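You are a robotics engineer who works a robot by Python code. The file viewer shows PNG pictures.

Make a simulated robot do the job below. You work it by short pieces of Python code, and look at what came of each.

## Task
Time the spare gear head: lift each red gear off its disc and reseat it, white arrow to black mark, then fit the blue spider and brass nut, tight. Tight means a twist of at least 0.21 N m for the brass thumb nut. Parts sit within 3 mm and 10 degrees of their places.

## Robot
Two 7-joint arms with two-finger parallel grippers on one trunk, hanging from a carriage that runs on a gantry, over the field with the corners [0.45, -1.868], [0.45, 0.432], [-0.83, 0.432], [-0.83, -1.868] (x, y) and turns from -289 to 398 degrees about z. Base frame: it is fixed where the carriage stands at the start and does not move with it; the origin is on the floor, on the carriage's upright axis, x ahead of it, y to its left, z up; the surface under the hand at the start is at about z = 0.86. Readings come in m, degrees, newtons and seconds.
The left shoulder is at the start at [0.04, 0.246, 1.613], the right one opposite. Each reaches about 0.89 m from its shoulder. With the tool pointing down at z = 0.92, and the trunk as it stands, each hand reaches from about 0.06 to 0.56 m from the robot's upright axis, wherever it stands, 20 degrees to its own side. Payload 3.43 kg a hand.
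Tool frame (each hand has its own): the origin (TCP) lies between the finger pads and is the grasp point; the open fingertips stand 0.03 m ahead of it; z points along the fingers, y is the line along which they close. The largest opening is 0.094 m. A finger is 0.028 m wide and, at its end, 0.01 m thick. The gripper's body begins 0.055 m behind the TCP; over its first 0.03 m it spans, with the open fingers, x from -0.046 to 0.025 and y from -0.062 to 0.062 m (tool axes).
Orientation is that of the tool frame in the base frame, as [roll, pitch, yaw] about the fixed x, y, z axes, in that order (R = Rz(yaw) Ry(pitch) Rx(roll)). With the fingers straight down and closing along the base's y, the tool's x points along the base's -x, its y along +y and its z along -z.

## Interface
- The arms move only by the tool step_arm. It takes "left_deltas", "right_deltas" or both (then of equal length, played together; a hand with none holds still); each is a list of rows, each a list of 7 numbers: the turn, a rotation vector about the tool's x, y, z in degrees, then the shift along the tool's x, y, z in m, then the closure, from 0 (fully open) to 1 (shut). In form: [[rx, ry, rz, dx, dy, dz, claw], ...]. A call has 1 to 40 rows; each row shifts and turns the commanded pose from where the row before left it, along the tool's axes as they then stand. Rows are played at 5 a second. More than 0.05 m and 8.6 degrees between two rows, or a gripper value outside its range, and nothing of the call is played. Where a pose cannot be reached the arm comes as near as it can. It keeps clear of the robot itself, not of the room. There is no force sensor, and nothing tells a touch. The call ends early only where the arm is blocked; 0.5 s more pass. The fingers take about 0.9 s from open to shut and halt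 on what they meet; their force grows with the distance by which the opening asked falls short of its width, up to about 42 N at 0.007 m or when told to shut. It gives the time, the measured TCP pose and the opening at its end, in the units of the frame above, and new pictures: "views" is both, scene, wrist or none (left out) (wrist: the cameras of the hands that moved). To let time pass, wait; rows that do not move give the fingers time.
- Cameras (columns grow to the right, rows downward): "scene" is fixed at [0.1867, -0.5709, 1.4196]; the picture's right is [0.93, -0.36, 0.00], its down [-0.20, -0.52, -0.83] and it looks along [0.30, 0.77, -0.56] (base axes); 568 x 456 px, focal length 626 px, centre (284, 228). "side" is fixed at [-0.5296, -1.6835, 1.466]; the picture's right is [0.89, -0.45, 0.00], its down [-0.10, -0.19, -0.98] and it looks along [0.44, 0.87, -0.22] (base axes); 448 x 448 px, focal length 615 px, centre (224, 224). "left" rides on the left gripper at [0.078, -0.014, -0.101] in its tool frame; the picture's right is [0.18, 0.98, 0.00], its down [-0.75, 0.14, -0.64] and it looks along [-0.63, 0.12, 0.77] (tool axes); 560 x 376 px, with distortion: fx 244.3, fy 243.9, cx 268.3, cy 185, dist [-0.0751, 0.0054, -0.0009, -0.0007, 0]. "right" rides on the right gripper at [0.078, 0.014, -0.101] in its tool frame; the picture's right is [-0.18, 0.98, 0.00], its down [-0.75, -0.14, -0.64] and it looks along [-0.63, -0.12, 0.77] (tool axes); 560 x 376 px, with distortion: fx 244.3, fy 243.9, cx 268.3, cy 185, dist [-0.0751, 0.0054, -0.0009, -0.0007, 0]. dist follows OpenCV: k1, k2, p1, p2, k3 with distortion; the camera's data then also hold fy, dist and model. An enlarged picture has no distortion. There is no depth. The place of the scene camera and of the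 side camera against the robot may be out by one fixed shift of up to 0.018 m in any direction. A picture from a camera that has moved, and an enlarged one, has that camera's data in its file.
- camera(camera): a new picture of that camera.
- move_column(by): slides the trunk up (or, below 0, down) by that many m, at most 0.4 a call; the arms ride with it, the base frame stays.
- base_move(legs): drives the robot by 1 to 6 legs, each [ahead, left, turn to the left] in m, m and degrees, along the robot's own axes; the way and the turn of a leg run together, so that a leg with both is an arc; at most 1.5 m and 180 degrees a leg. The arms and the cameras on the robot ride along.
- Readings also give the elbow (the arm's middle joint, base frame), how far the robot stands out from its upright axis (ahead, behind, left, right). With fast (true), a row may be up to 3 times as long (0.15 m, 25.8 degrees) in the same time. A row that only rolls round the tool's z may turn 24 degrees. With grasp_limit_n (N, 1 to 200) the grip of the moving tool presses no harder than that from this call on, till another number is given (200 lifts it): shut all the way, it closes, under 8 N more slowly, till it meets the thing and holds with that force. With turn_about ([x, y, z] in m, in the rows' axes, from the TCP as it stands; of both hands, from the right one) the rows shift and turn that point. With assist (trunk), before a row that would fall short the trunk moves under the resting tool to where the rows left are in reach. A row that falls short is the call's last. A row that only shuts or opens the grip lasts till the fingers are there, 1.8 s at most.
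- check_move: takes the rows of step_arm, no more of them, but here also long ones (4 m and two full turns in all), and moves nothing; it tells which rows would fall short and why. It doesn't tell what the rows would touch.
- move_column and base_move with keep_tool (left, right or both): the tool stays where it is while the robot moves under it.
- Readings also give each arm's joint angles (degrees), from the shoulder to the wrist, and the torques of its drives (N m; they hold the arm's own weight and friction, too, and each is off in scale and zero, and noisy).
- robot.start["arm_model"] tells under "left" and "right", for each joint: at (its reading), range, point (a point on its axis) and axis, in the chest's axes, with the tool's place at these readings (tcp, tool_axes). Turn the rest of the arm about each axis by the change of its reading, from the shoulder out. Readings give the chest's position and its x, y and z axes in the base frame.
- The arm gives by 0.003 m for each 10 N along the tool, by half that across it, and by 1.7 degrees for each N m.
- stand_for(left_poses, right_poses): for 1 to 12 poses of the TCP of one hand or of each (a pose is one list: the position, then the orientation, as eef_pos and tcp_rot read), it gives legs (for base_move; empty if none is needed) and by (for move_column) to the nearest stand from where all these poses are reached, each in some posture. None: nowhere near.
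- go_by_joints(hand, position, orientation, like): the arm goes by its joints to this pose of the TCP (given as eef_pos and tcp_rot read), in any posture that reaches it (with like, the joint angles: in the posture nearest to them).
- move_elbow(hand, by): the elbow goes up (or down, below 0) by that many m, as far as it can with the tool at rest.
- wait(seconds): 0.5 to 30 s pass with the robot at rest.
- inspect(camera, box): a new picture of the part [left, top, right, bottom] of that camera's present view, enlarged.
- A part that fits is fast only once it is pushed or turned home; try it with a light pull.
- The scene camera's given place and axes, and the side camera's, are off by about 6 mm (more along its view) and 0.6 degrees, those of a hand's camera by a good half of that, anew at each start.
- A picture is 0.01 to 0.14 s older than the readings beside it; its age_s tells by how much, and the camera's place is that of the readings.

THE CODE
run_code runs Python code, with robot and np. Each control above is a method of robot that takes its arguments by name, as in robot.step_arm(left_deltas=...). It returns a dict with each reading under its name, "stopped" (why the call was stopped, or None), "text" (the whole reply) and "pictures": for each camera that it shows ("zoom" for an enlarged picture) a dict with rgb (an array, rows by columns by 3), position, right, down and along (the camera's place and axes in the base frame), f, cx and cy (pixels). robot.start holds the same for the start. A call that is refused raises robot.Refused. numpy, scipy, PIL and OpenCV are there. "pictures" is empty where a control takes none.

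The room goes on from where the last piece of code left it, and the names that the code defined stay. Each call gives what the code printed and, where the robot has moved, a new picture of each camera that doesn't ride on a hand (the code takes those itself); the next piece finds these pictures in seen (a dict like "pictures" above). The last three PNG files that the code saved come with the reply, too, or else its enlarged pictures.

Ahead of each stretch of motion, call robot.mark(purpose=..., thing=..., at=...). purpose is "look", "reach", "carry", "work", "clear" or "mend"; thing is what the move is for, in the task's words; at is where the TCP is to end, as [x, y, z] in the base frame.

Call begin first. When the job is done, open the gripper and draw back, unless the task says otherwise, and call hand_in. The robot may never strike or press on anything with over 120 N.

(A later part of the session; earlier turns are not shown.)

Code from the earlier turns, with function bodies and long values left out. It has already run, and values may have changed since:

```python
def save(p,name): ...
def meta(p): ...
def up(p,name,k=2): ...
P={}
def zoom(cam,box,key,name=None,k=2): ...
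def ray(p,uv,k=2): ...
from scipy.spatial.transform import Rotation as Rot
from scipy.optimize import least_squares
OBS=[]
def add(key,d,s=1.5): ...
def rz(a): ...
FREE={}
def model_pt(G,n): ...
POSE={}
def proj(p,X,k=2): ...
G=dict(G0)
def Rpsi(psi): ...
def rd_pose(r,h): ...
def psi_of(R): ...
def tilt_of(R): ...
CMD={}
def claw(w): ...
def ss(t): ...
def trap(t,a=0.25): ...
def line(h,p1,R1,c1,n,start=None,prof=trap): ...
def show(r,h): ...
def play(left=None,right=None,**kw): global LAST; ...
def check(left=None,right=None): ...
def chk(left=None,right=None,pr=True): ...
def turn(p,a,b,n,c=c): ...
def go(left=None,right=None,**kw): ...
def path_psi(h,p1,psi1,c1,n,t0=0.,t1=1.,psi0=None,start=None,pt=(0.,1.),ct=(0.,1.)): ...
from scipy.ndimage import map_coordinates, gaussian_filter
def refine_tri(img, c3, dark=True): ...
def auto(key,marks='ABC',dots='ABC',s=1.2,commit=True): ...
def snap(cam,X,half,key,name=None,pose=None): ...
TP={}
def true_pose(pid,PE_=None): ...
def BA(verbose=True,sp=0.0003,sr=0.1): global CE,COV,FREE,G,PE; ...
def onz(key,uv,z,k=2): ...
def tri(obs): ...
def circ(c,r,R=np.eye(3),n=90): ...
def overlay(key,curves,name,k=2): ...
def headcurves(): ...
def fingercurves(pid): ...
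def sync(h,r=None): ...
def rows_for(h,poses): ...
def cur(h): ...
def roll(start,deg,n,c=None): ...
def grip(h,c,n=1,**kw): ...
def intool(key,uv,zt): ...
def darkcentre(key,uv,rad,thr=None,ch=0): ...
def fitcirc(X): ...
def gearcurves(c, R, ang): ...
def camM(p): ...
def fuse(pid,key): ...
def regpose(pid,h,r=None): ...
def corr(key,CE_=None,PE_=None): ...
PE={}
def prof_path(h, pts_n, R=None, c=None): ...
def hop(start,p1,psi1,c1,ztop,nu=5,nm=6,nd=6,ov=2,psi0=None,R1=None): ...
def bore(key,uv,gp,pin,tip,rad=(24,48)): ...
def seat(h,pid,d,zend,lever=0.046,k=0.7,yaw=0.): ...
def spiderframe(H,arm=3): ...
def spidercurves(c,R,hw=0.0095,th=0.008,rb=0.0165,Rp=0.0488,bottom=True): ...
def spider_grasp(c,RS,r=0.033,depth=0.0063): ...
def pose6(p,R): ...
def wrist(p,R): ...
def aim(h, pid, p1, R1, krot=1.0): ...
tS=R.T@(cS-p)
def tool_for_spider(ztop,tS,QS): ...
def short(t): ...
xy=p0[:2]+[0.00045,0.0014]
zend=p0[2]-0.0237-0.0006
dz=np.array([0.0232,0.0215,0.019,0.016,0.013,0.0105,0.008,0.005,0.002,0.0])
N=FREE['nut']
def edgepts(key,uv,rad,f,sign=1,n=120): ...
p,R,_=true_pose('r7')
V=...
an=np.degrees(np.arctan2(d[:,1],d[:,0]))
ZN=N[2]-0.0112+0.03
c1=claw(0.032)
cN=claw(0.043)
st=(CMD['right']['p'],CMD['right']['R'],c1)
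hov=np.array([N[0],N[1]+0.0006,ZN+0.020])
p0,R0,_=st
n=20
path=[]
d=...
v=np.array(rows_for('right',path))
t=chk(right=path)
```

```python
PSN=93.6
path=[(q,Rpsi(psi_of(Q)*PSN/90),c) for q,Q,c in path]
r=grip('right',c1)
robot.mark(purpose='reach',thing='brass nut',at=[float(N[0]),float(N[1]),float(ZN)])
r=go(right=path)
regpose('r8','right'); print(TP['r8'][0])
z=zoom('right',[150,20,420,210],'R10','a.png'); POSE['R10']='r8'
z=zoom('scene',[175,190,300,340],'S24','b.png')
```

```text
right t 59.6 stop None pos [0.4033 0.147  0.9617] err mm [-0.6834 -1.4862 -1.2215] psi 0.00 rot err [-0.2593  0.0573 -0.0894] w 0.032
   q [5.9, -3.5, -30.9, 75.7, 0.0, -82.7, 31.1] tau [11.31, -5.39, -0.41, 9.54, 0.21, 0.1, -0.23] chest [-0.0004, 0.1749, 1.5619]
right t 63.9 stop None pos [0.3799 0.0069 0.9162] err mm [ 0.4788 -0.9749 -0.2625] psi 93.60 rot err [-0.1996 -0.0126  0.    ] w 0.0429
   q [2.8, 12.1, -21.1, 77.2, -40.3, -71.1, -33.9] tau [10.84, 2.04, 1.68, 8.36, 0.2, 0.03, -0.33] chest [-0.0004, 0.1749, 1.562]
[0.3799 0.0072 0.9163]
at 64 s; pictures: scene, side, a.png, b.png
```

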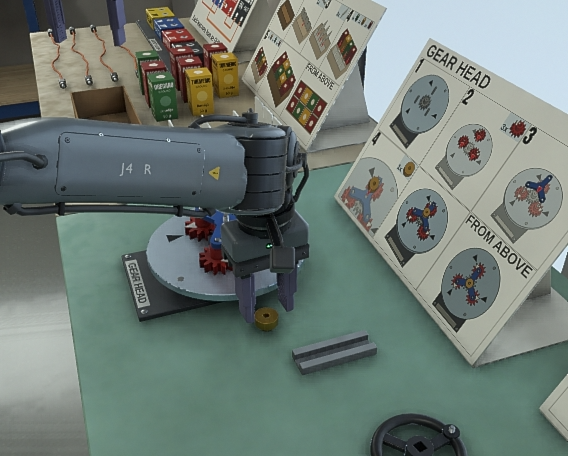

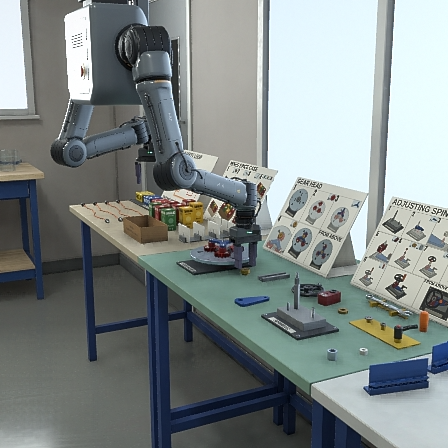

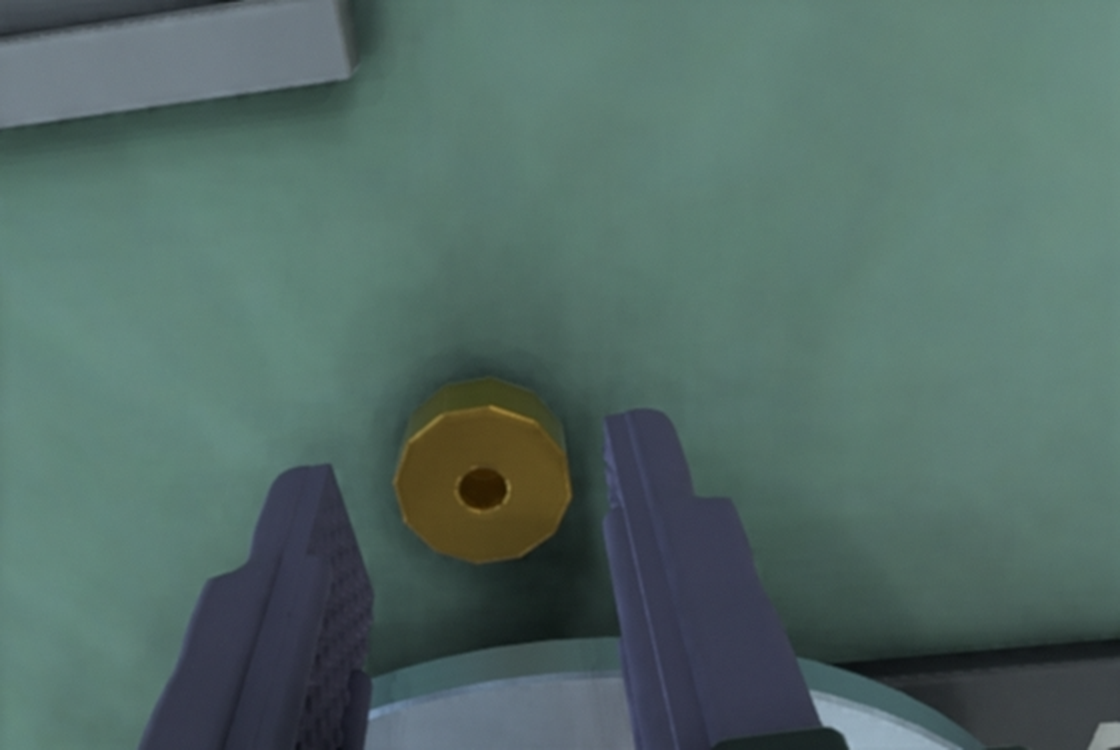

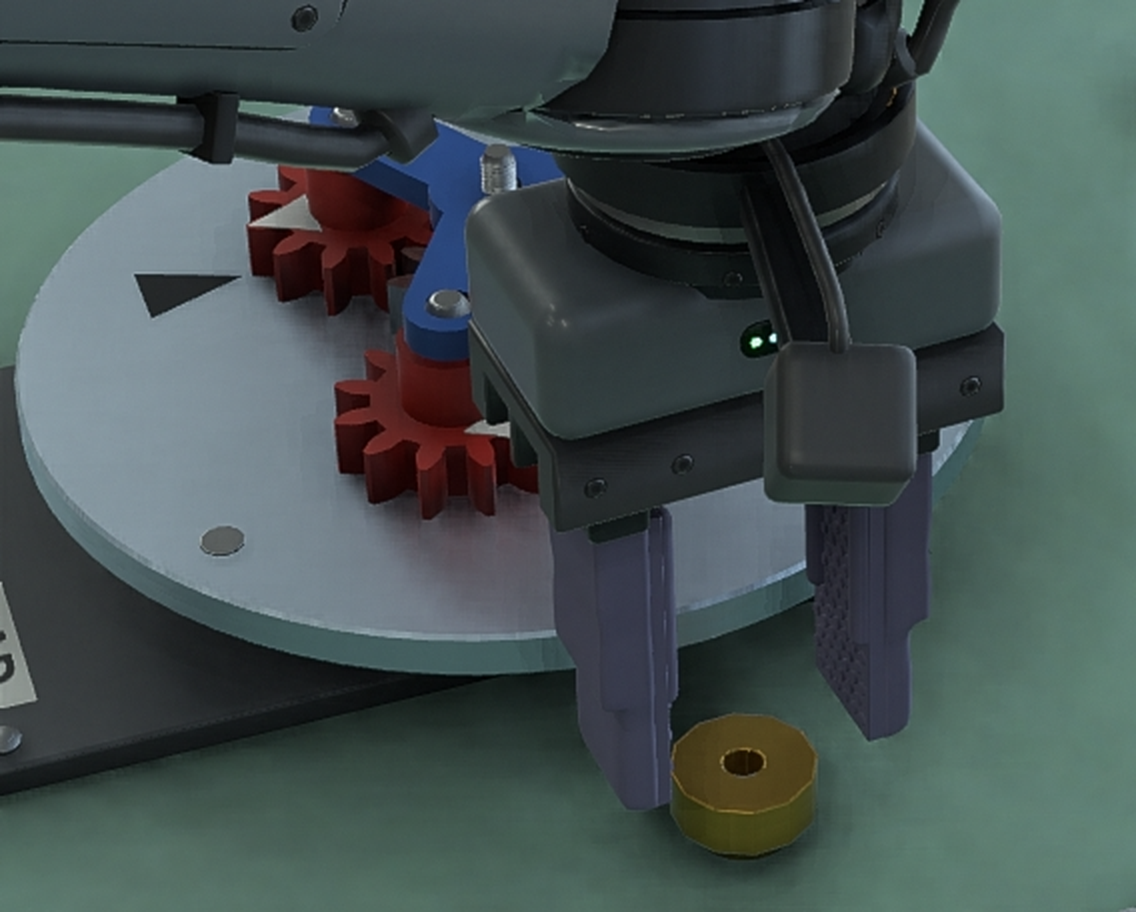

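```python
add('R10',dict(nut=(483,489),b1=(349,77)),1.5)
add('R10',{'T:r8:1:-1':(331,465),'T:r8:1:1':(605,417)},3)
add('S24',{'T:r8:1:1':(669,801),'T:r8:1:-1':(868,740)},3)
add('S23',dict(nut=(578,358)),4)
BA(False,sp=0.0006,sr=0.1)
N=FREE['nut']; p,R,_=true_pose('r8'); print(N,p,R.T@(N-p)*1000,tilt_of(R),psi_of(R))
V=np.array([intool('R10',uv,(R.T@(N-p))[2]) for uv in ((490,406),(535,421),(564,453),(571,493),(557,530),(523,555),(479,563),(436,552),(404,522),(395,482),(409,442),(444,413))])
d=V-V.mean(0); print(V.mean(0)*1000,(np.degrees(np.arctan2(d[:,1],d[:,0]))%30).mean())
q,Q=aim('right','r8',[N[0],N[1],ZN],Rpsi(PSN),0.5)
robot.mark(purpose='reach',thing='brass nut',at=[float(N[0]),float(N[1]),float(ZN)])
r=go(right=line('right',q,Q,claw(0.039),4,prof=ss))
r=grip('right',1.0,grasp_limit_n=20)
regpose('r9','right'); print(TP['r9'][0])
z=zoom('right',[190,50,370,175],'R11','a.png'); POSE['R11']='r9'
z=zoom('scene',[230,280,305,345],'S25','b.png')
```

```text
cost 116.9 n 376
cx=0.3698(0.0002) cy=0.1473(0.0002) th=0.0334(0.1039) Rp=0.0488(0.0001) zd=0.9017(0.0003) zp=0.9420(0.0003) zs=0.9500(0.0003) ma=60.0840(0.1286) m0=0.0297(0.0001) m1=0.0540(0.0001) mw=0.0099(0.0000) dr=0.1001(0.0001) da=-24.8963(0.0892) fw=0.0138(0.0002) fg=0.0010(0.0001)
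[0.3794 0.0073 0.8776] [0.3797 0.007  0.9164] [-0.4064  0.2845 38.7655] [-0.0929  0.163 ] 93.66003902228506
[-0.3445  0.387  38.7655] 14.443729300537195
right t 65.2 stop None pos [0.3789 0.0071 0.896 ] err mm [-0.2742 -1.0519 -0.5701] psi 93.60 rot err [-0.2749 -0.1587  0.0303] w 0.0389
   q [4.5, 12.9, -24.6, 72.8, -36.7, -67.3, -34.9] tau [10.14, 1.42, 2.46, 8.89, 0.06, -0.07, -0.2] chest [-0.0004, 0.1749, 1.562]
right t 66.5 stop None pos [0.3788 0.007  0.8959] err mm [-0.3742 -1.1519 -0.6701] psi 93.60 rot err [-0.2749 -0.1587  0.0303] w 0.0308
   q [4.5, 12.9, -24.6, 72.7, -36.7, -67.3, -34.9] tau [10.38, 1.14, 2.63, 8.07, 0.11, -0.03, -0.21] chest [-0.0004, 0.1749, 1.562]
[0.3795 0.0071 0.8964]
at 67 s; pictures: scene, side, a.png, b.png
```

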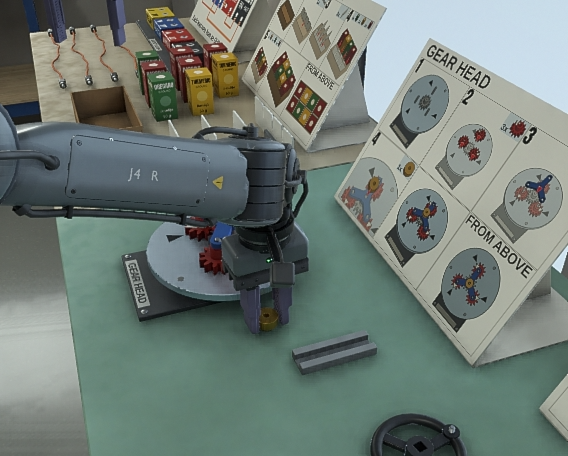

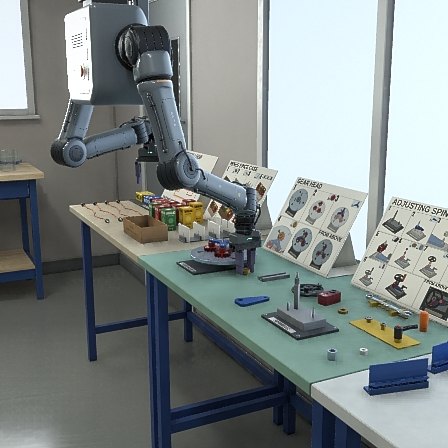

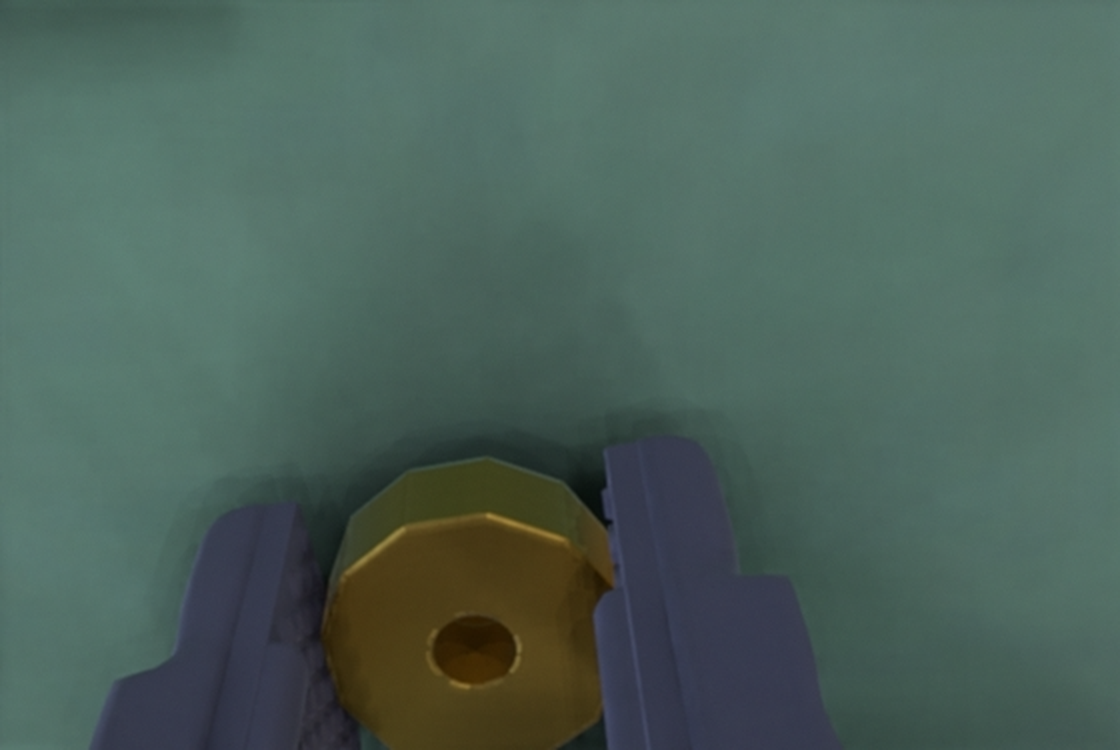

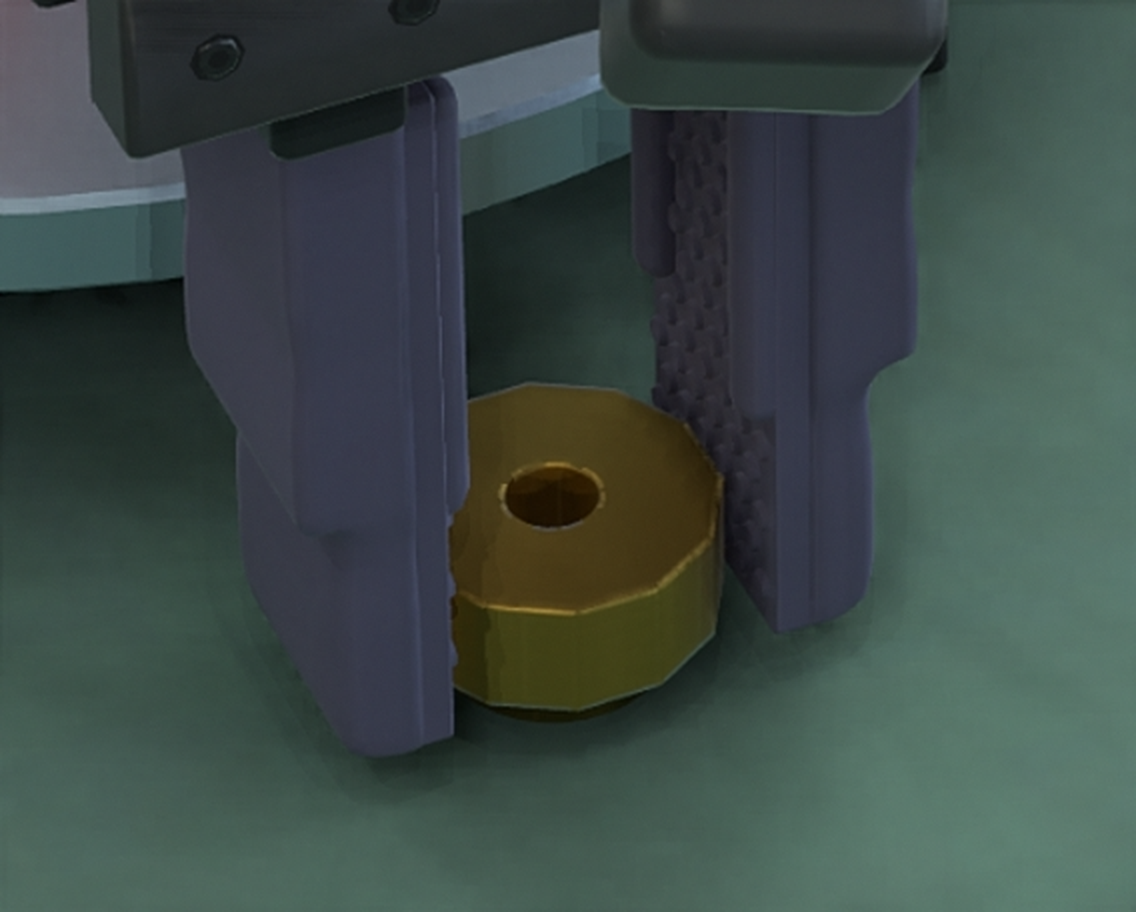

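```python
p,R,_=true_pose('r9'); zn=p[2]-N[2]; print(zn,intool('R11',(475,651),zn)*1000)
x,e=tri([('R11',(475,651)),('S25',(552,495))]); print(x,e,R.T@(x-p)*1000)
cs=np.array([G['cx'],G['cy']])
def carry(psi1,z1):
    p0,R0,_=cur('right'); n=20; path=[]; ps0=psi_of(R0); w0=Rot.from_matrix(Rpsi(ps0).T@R0).as_rotvec()
    for i in range(1,n+1):
        a=ss(i/8); m=trap((i-5)/13,0.3); b=trap((i-4)/16,0.12); d=ss((i-15)/5)
        path.append((np.array([*(p0[:2]+(cs+[0,0.0008]-p0[:2])*m),p0[2]+(1.002-p0[2])*a+(z1-1.002)*d]),Rpsi(ps0+(psi1-ps0)*b)@Rot.from_rotvec(w0*(1-b)).as_matrix(),1.0))
    return path
for ps in (180,195,210,225):
    a=line('right',[cs[0],cs[1],0.985],Rpsi(PSN),1.0,3)
    a+=[(a[-1][0],Rpsi(PSN+(ps-PSN)*i/6),1.0) for i in range(1,7)]
    print(ps,short(chk(right=a,pr=False)))
    for tot in (330,360,390):
        b=[(a[-1][0],Rpsi(ps-tot*i/20),1.0) for i in range(1,21)]
        print('   ',tot,short(chk(right=a+b,pr=False)))
```

```text
0.01877353976884444 [-0.568  -0.1292 18.7735]
[0.3797 0.0082 0.8767] [0. 0.] [-1.1392 -0.2575 19.6568]
180 ok
    330 ok
    360 ok
    390 would fall short: row 29 (row 29: the arm would meet the robot's body; short by 0.0 m and 15.0 degrees; another posture of the arm reaches 
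195 ok
    330 ok
    360 ok
    390 ok
210 ok
    330 ok
    360 ok
    390 ok
225 ok
    330 ok
    360 ok
    390 ok
at 67 s; pictures: scene, side
```

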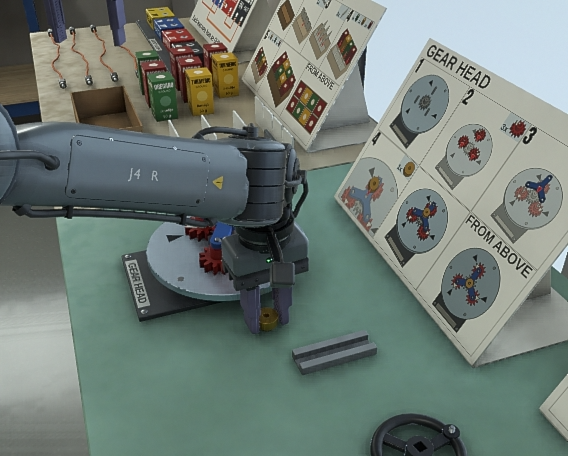

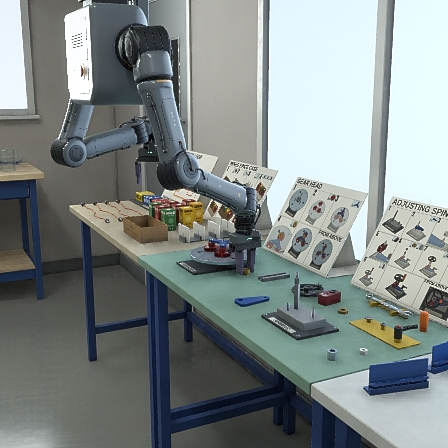

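```python
ZT=G['zs']+0.003+0.0367
path=carry(210,ZT)
v=np.array(rows_for('right',path)); print(np.linalg.norm(v[:,:3],axis=1).max())
for q,Q,c in path: print('%.3f %.3f'%(np.hypot(*(q[:2]-cs)),q[2]-0.0367),end=' | ')
robot.mark(purpose='carry',thing='brass nut',at=[float(cs[0]),float(cs[1]),float(ZT)])
r=go(right=path)
regpose('r10','right'); print(TP['r10'][0])
z=zoom('right',[130,0,430,210],'R12','a.png'); POSE['R12']='r10'
z=zoom('scene',[185,170,270,255],'S26','b.png')
z=zoom('side',[190,215,255,270],'D26','c.png')
```

```text
8.269184536107593
0.139 0.864 | 0.139 0.876 | 0.139 0.893 | 0.139 0.913 | 0.139 0.932 | 0.137 0.949 | 0.132 0.961 | 0.122 0.965 | 0.108 0.965 | 0.092 0.965 | 0.077 0.965 | 0.062 0.965 | 0.046 0.965 | 0.031 0.965 | 0.017 0.965 | 0.007 0.964 | 0.001 0.961 | 0.001 0.957 | 0.001 0.954 | 0.001 0.953 | right t 71.1 stop None pos [0.37   0.1478 0.9889] err mm [ 0.2114 -0.2552 -0.8411] psi -149.90 rot err [-0.0365 -0.1366  0.0999] w 0.0304
   q [13.4, 2.6, -33.1, 77.1, -71.2, -80.3, -107.1] tau [12.57, -4.6, 2.23, 9.13, 0.01, -0.06, -0.17] chest [-0.0004, 0.1749, 1.5615]
[0.3695 0.147  0.9888]
at 71 s; pictures: scene, side, a.png, b.png, c.png
```

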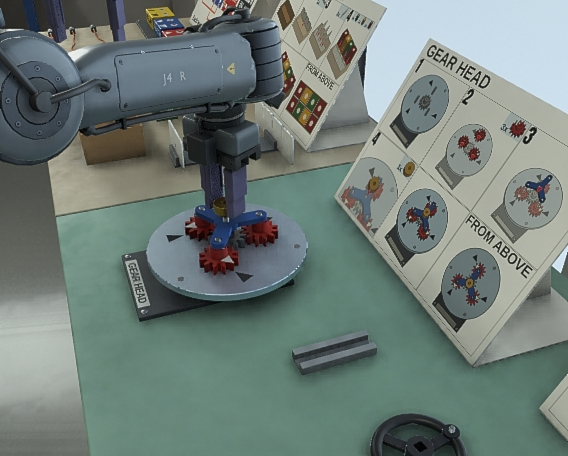

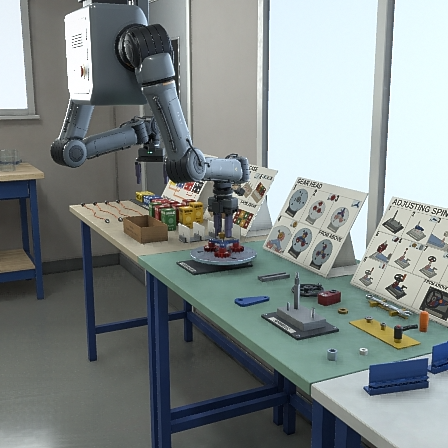

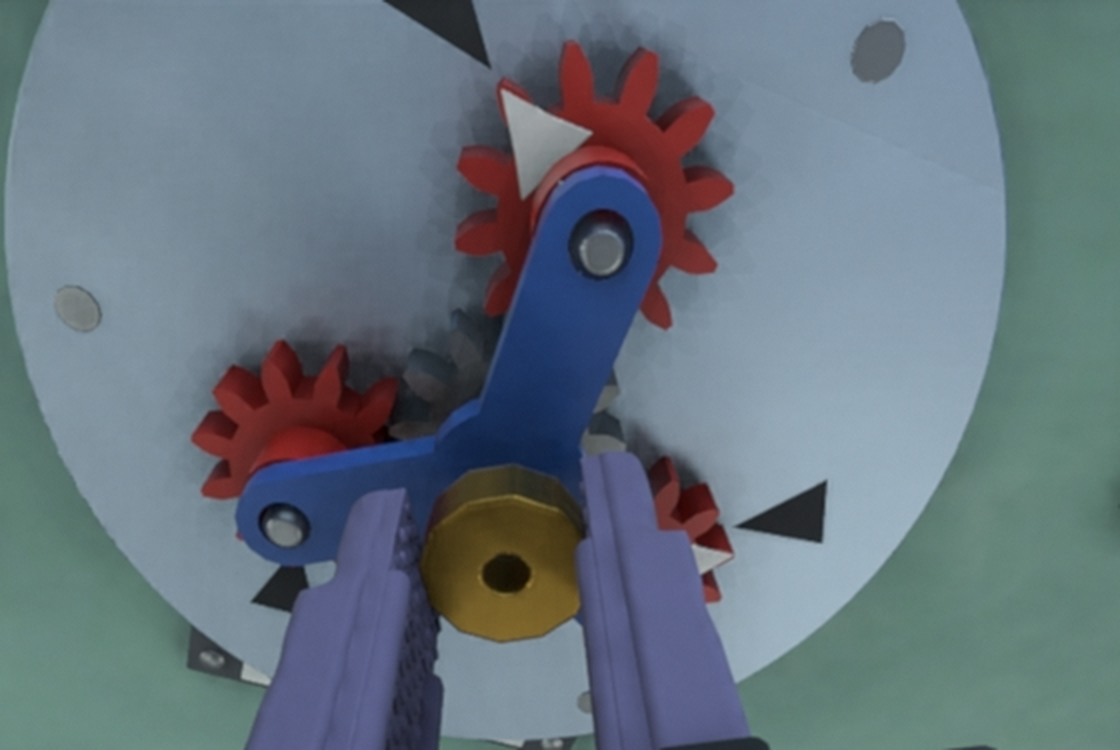

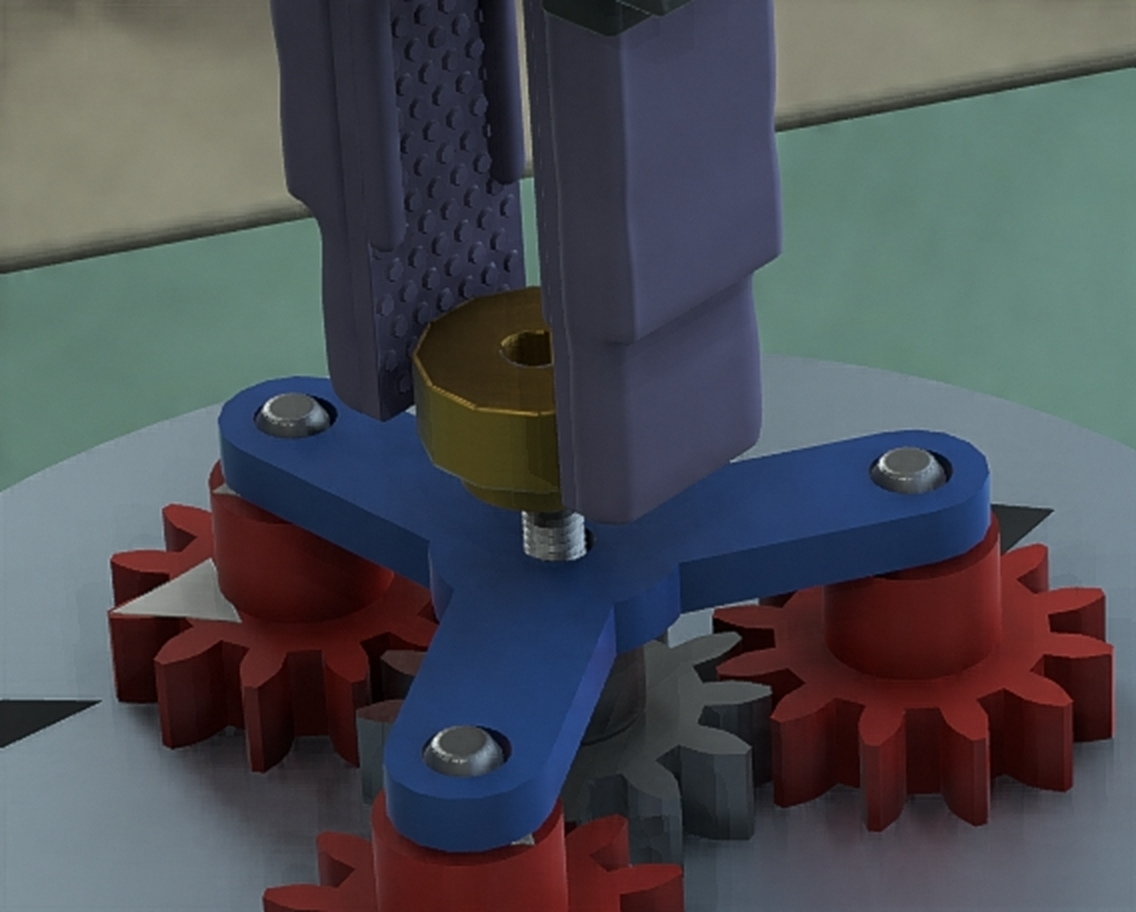

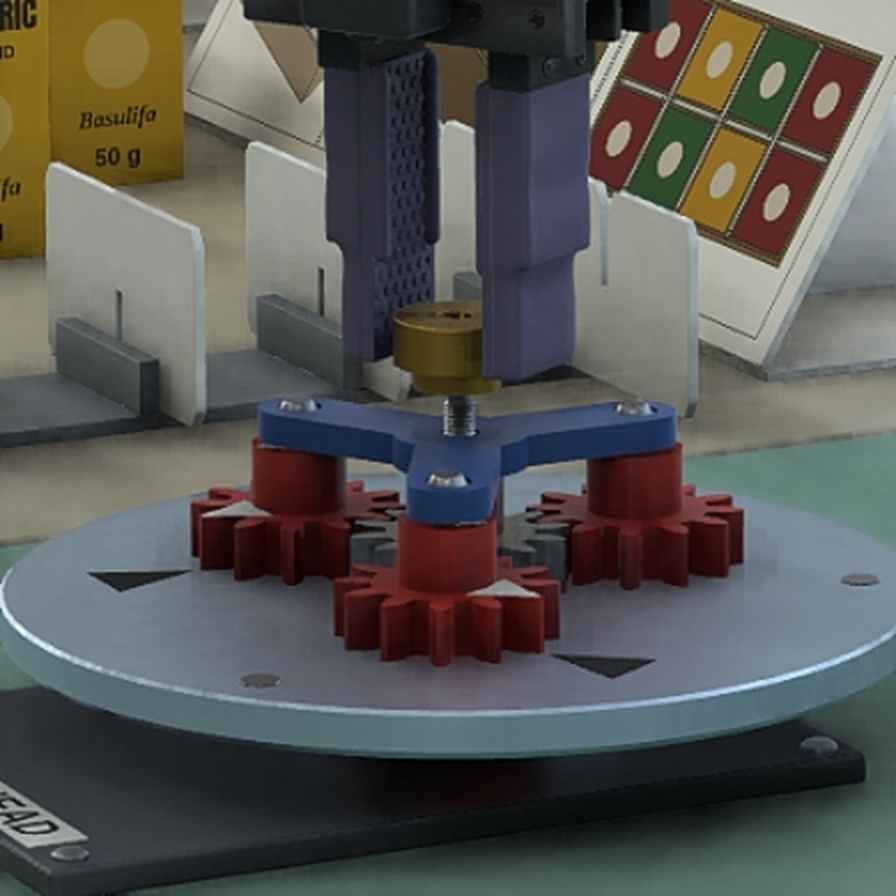

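```python
auto('R12',marks='A')
add('R12',dict(dC=(878,50),dB=(77,308),pinC=(601,250),pinB=(283,529),mC0=(491,69),mB1=(251,602)),1.5)
add('S26',dict(pinA=(463,741),pinB=(293,406),pinC=(908,461)),2.5)
BA(False,sp=0.0006,sr=0.1)
p,R,_=true_pose('r10'); st=model_pt(G,'stud'); print('true',p,(p-CMD['right']['p'])*1000,tilt_of(R))
x,e=tri([('R12',(507,573)),('S26',(535,348))]); print('tri',(x-st)*1000,e,R.T@(x-p)*1000)
for zn_ in (0.0188,0.0196): y=intool('R12',(507,573),zn_); print(y*1000,(p+R@y-st)*1000)
def nutcurves(top,ang,h1=0.0122,h=0.0178):
    a=np.radians(ang+30*np.arange(13)); o=np.stack([0.016*np.cos(a),0.016*np.sin(a),0*a],1)
    return [top+o,top+o-[0,0,h1],circ(top-[0,0,h],0.0095),circ(top,0.0045)]
overlay('S26',nutcurves(x,15)+[circ([st[0],st[1],0.9405],0.004)],'a.png'); overlay('D26',nutcurves(x,15)+[circ([st[0],st[1],0.9405],0.004)],'b.png')
for nm,key,uv in (('C','R12',(501,89)),('A','R12',(733,556)),('B','S26',(111,615))):
    a=onz(key,uv,G['zd']+0.014)-model_pt(G,'pin'+nm); print(nm,np.degrees(np.arctan2(a[1],a[0])),np.hypot(*a[:2]))
```

```text
R12 A score 108 q 0.07 shift [ 0.4486 -0.4043] ok
cost 129.7 n 400
cx=0.3698(0.0002) cy=0.1472(0.0002) th=0.0309(0.0996) Rp=0.0488(0.0001) zd=0.9017(0.0003) zp=0.9420(0.0003) zs=0.9500(0.0003) ma=60.0955(0.1213) m0=0.0297(0.0001) m1=0.0540(0.0001) mw=0.0099(0.0000) dr=0.1001(0.0001) da=-24.9014(0.0827) fw=0.0138(0.0002) fg=0.0010(0.0001)
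true [0.3695 0.1473 0.9895] [-0.2903 -0.783  -0.2259] [-0.2016 -0.019 ]
tri [-0.8837 -0.1101 20.5217] [0.0003 0.0003] [-0.6541 -0.1967 18.9964]
[-0.334   0.0502 18.8   ] [-0.4836 -0.1631 20.7195]
[-0.8623 -0.0527 19.6   ] [-0.9894 -0.339  19.9177]
C 59.847030577414046 0.0267584283697063
A -59.60082877018217 0.02697596404941001
B -177.6345884983483 0.027341511180217857
at 71 s; pictures: a.png, b.png
```

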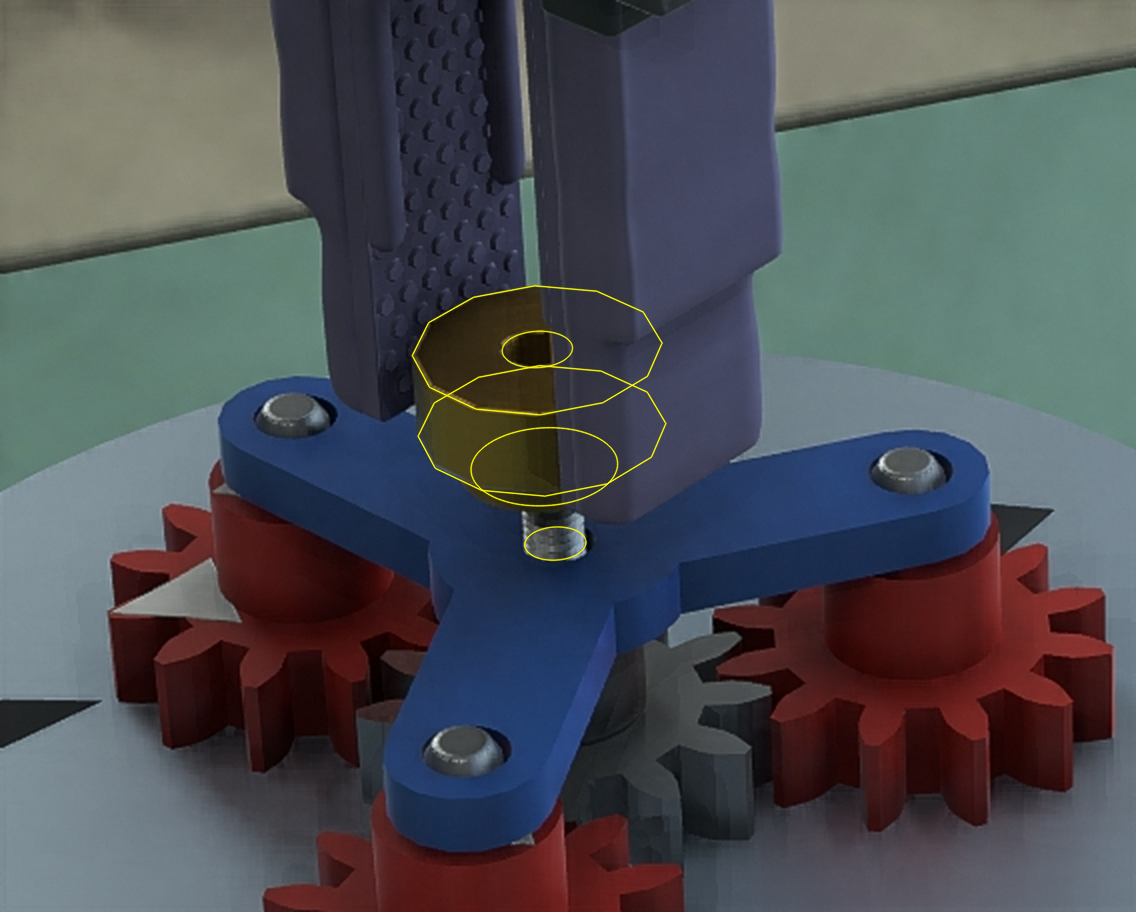

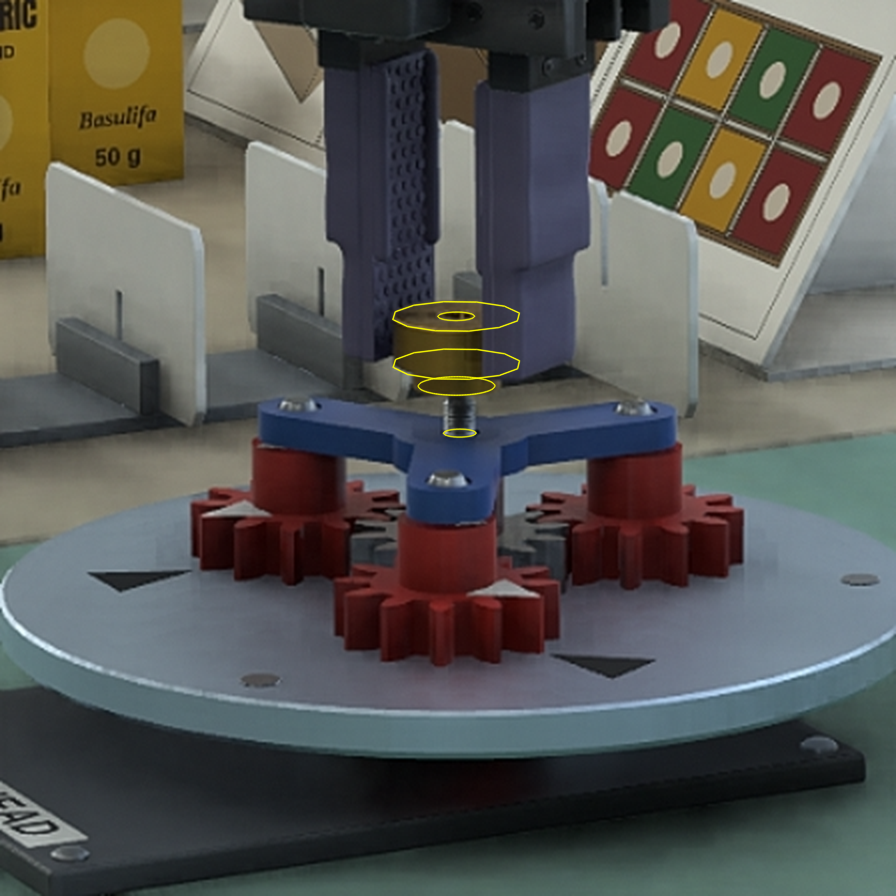

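```python
p0,R0,_=cur('right')
xy=p0[:2]+[0.0006,0.0001]; zend=p0[2]-0.0062
robot.mark(purpose='carry',thing='brass nut',at=[float(xy[0]),float(xy[1]),float(zend)])
r=go(right=[(np.array([xy[0],xy[1],zend+z]),R0,1.0) for z in (0.0056,0.004,0.0024,0.001,0.0)])
def nutlook(i):
    regpose('n%d'%i,'right'); print('pose',TP['n%d'%i][0])
    zoom('right',[130,0,430,210],'Rn%d'%i,'a.png'); POSE['Rn%d'%i]='n%d'%i
    zoom('scene',[200,185,255,235],'Sn%d'%i,'b.png')
nutlook(0)
```

```text
right t 72.7 stop None pos [0.3713 0.148  0.9832] err mm [ 0.9114 -0.1552 -0.3411] psi -150.00 rot err [-0.0366 -0.1366 -0.0001] w 0.0304
   q [14.1, 3.5, -34.9, 76.3, -69.1, -78.6, -107.7] tau [12.69, -3.87, 2.37, 9.15, 0.07, -0.17, -0.21] chest [-0.0004, 0.1749, 1.5615]
pose [0.371  0.1468 0.9839]
at 73 s; pictures: scene, side, a.png, b.png
```

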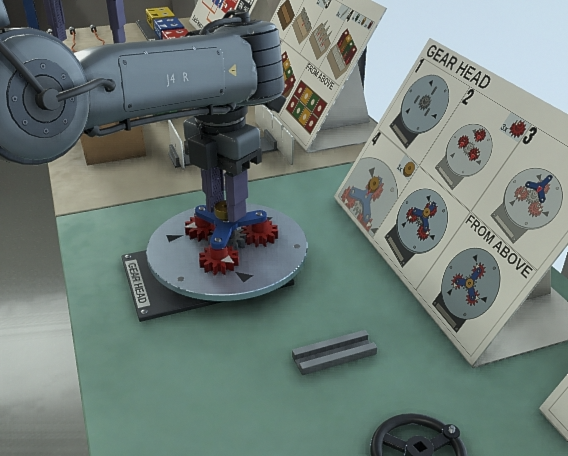

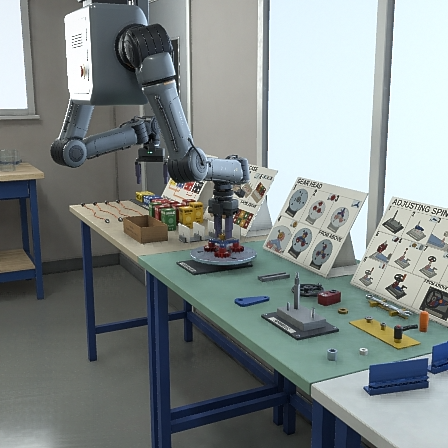

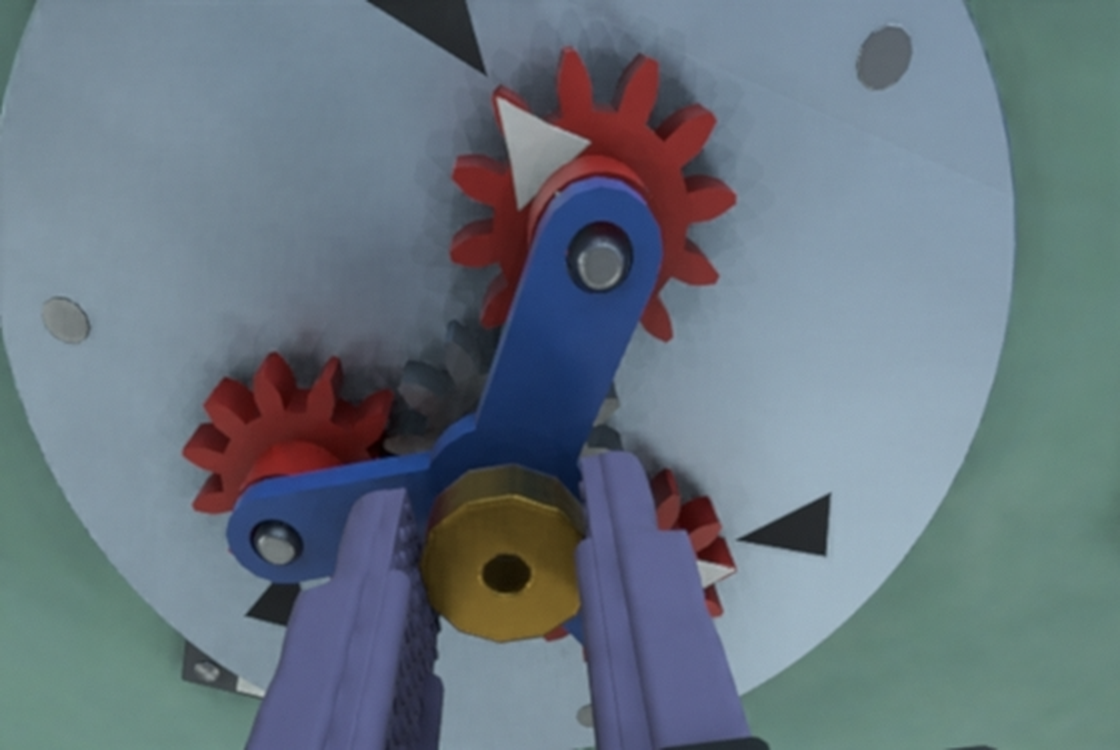

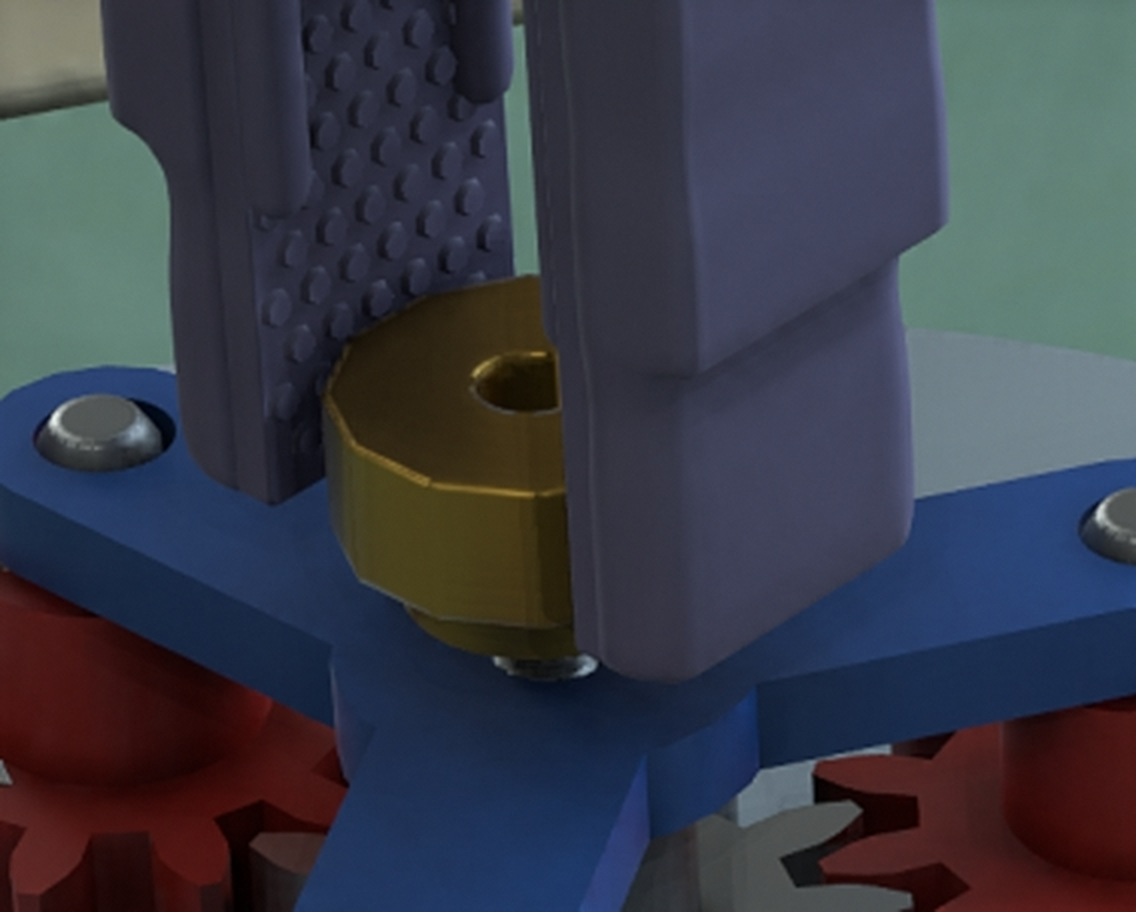

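```python
def nutfit(key,V,free=False):
    cam=corr(key); V=np.array(V,float); z0=0.962
    X=np.array([onz(key,uv,z0) for uv in V]); a0=np.degrees(np.arctan2(X[:,1]-G['cy'],X[:,0]-G['cx']))
    best=None
    for ph in (0,10,20):
        k=np.round((a0-ph)/30)
        def f(q):
            a=np.radians(q[1]+30*k); pts=np.stack([G['cx']+q[2]+0.0158*np.cos(a),G['cy']+0.0158*np.sin(a),q[0]+0*a],1)
            return (proj(cam,pts)-V).ravel()
        s=least_squares(f,[z0,ph,0],x_scale=[1e-3,1,1e-3])
        if best is None or s.cost<best.cost: best=s
    print(key,'top z %.5f ang %.1f dx %.2f rms %.1f'%(best.x[0],best.x[1]%30,best.x[2]*1000,np.sqrt(2*best.cost/len(V)))); return best.x
nutfit('Sn0',[(531,275),(424,296),(345,345),(326,398),(356,449),(430,485),(534,495)])
x,e=tri([('Rn0',(507,573)),('Sn0',(530,381))]); print(x,e)
def posefit(key,obs):
    # true pose of a stop from the disc's features alone (camera and model held fixed)
    pid=POSE[key]
    def f(q):
        cam=corr(key,None,{pid:q}); return np.concatenate([(proj(cam,model_pt(G,n))-uv)/1.5 for n,uv in obs.items()]+[q[:3]/0.0008,q[3:]/np.radians(0.1)])
    s=least_squares(f,np.zeros(6),x_scale=1e-3); PE[pid]=s.x; p,R,_=true_pose(pid)
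    print(pid,'true',p,'true-cmd',(p-CMD['right']['p'])*1000,'tilt',tilt_of(R),'psi %.2f'%psi_of(R),'cost %.1f'%(2*s.cost)); return p,R
o=auto('Rn0',marks='A',commit=False); o.update(dC=(884,57),dB=(66,320),pinC=(600,264),pinB=(276,545),mC0=(487,76))
p,R=posefit('Rn0',o); x,e=tri([('Rn0',(507,573)),('Sn0',(530,381))]); print(x,e)
```

```text
Sn0 top z 0.96442 ang 15.1 dx 0.14 rms 4.0
[0.3701 0.1467 0.9648] [0.0005 0.0005]
Rn0 A score 108 q 0.05 shift [ 1.0988 -0.8518] ok
n0 true [0.3704 0.147  0.9842] true-cmd [ 0.04   -1.1623  0.6577] tilt [-0.2149 -0.0476] psi -149.94 cost 6.4
[0.3698 0.1468 0.965 ] [0.0002 0.0002]
at 73 s; pictures: none, as the robot has not moved
```

```python
p0,R0,_=cur('right')
q=p0+[-0.0003,0,-0.0009]
robot.mark(purpose='work',thing='brass nut',at=[float(v) for v in q])
first=(q,R0@rz(4),1.0)
path=[first]+roll(first,-356,21)
v=np.array(rows_for('right',path)); print(np.abs(v[:,2]).max())
r=go(right=path)
nutlook(1)
```

```text
21.1904762
right t 77.5 stop None pos [0.3704 0.1473 0.9805] err mm [ 0.3114 -0.8552 -2.1411] psi -150.30 rot err [ 0.1365 -0.037  -0.2999] w 0.0304
   q [1.9, -9.5, -35.9, 78.8, 57.6, -82.3, 129.4] tau [12.36, -6.13, -0.84, 11.15, 0.5, 0.2, -0.15] chest [-0.0006, 0.1752, 1.5618]
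pose [0.3706 0.147  0.9812]
at 78 s; pictures: scene, side, a.png, b.png
```

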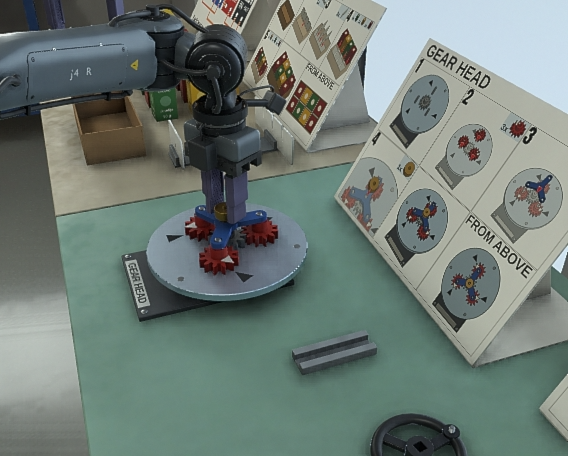

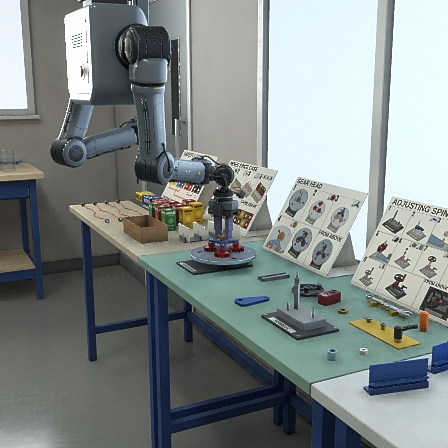

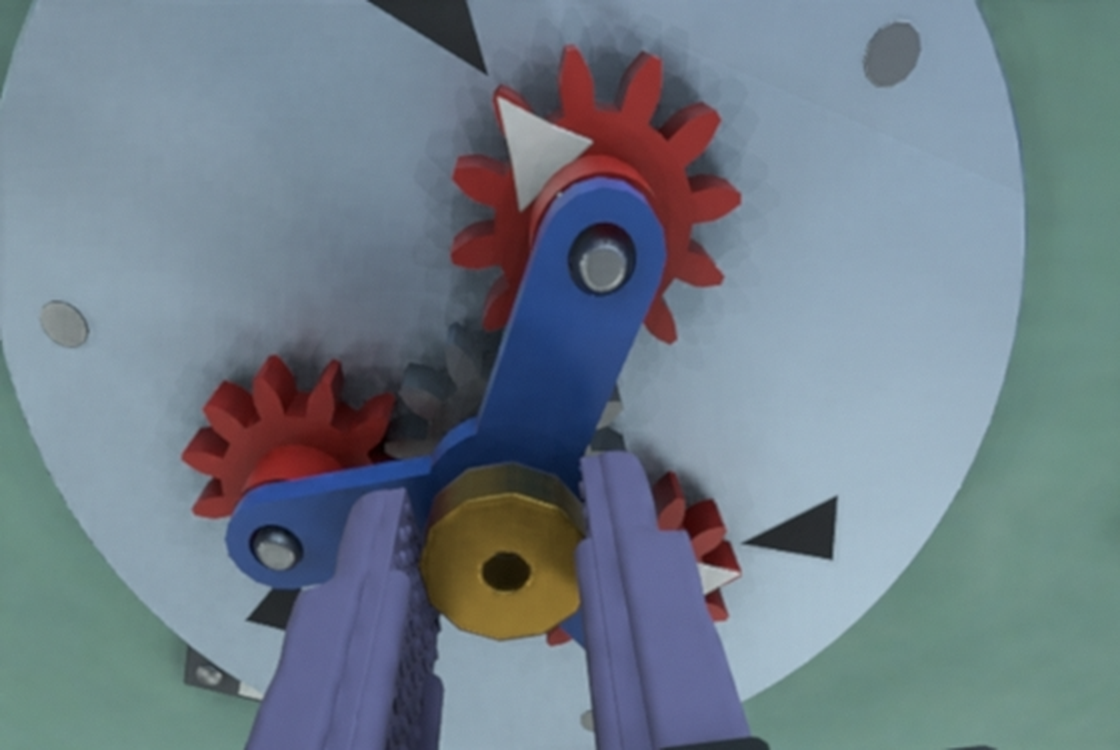

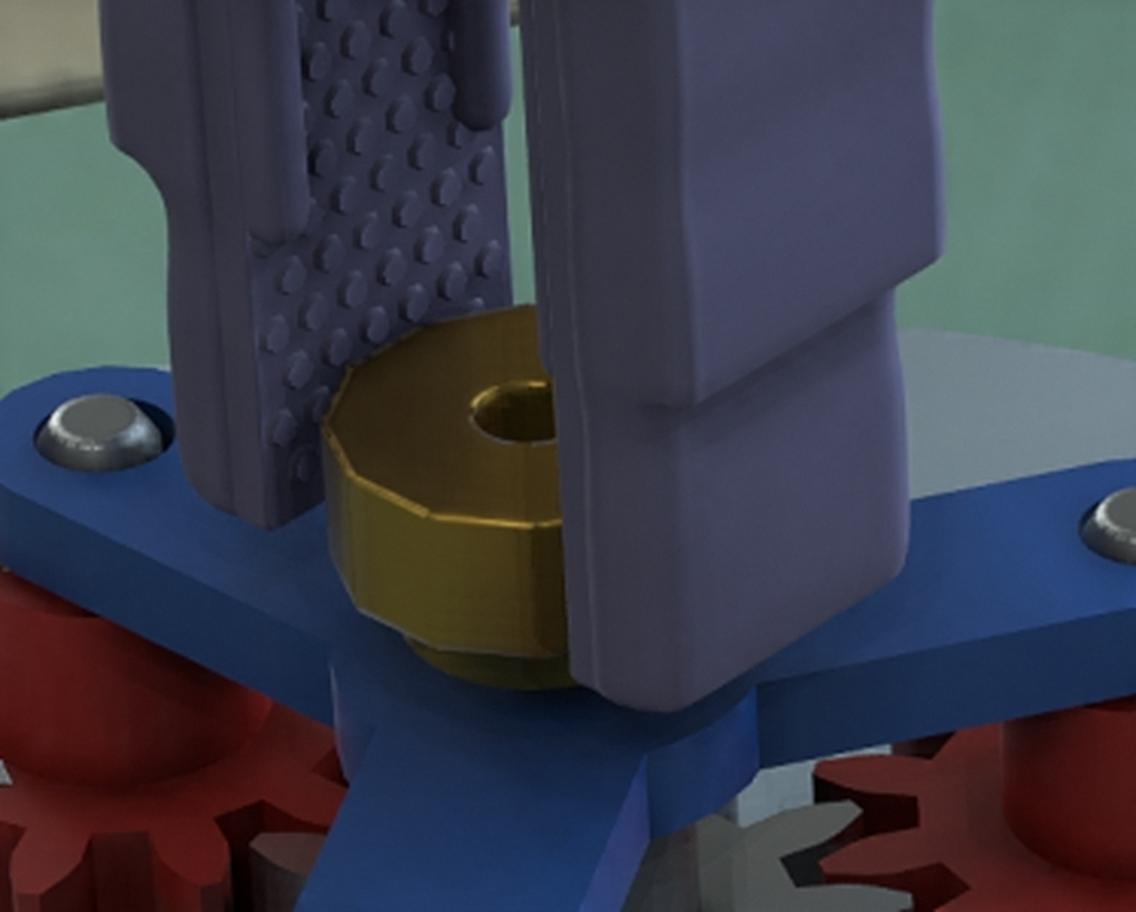

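```python
nutfit('Sn1',[(530,305),(423,326),(345,374),(325,427),(355,478),(429,515),(533,525)])
o=auto('Rn1',marks='A',commit=False); o.update(dC=(892,54),dB=(64,324),pinC=(603,266),pinB=(276,550),mC0=(488,75))
p,R=posefit('Rn1',o); x,e=tri([('Rn1',(507,571)),('Sn1',(529,411))]); print(x,e,R.T@(x-p)*1000)
z=zoom('side',[208,228,238,258],'Dn1','c.png')
st=model_pt(G,'stud')
overlay('Dn1',nutcurves(np.array([st[0],st[1],x[2]]),15,h=0.018)+spidercurves(np.array([st[0],st[1],0.9405]),rz(0),hw=0.0103,rb=0.017)[:1],'a.png')
overlay('Sn1',nutcurves(np.array([st[0],st[1],x[2]]),15,h=0.018)+spidercurves(np.array([st[0],st[1],0.9405]),rz(0),hw=0.0103,rb=0.017),'b.png')
```

```text
Sn1 top z 0.96182 ang 15.0 dx -0.07 rms 3.6
Rn1 A score 114 q 0.06 shift [ 0.7295 -0.6138] ok
n1 true [0.3702 0.1472 0.9817] true-cmd [ 0.0974 -0.9666 -0.9255] tilt [-0.0241 -0.2259] psi -150.22 cost 9.5
[0.3697 0.1471 0.9622] [0.0002 0.0002] [-0.5295 -0.1111 19.5554]
at 78 s; pictures: c.png, a.png, b.png
```

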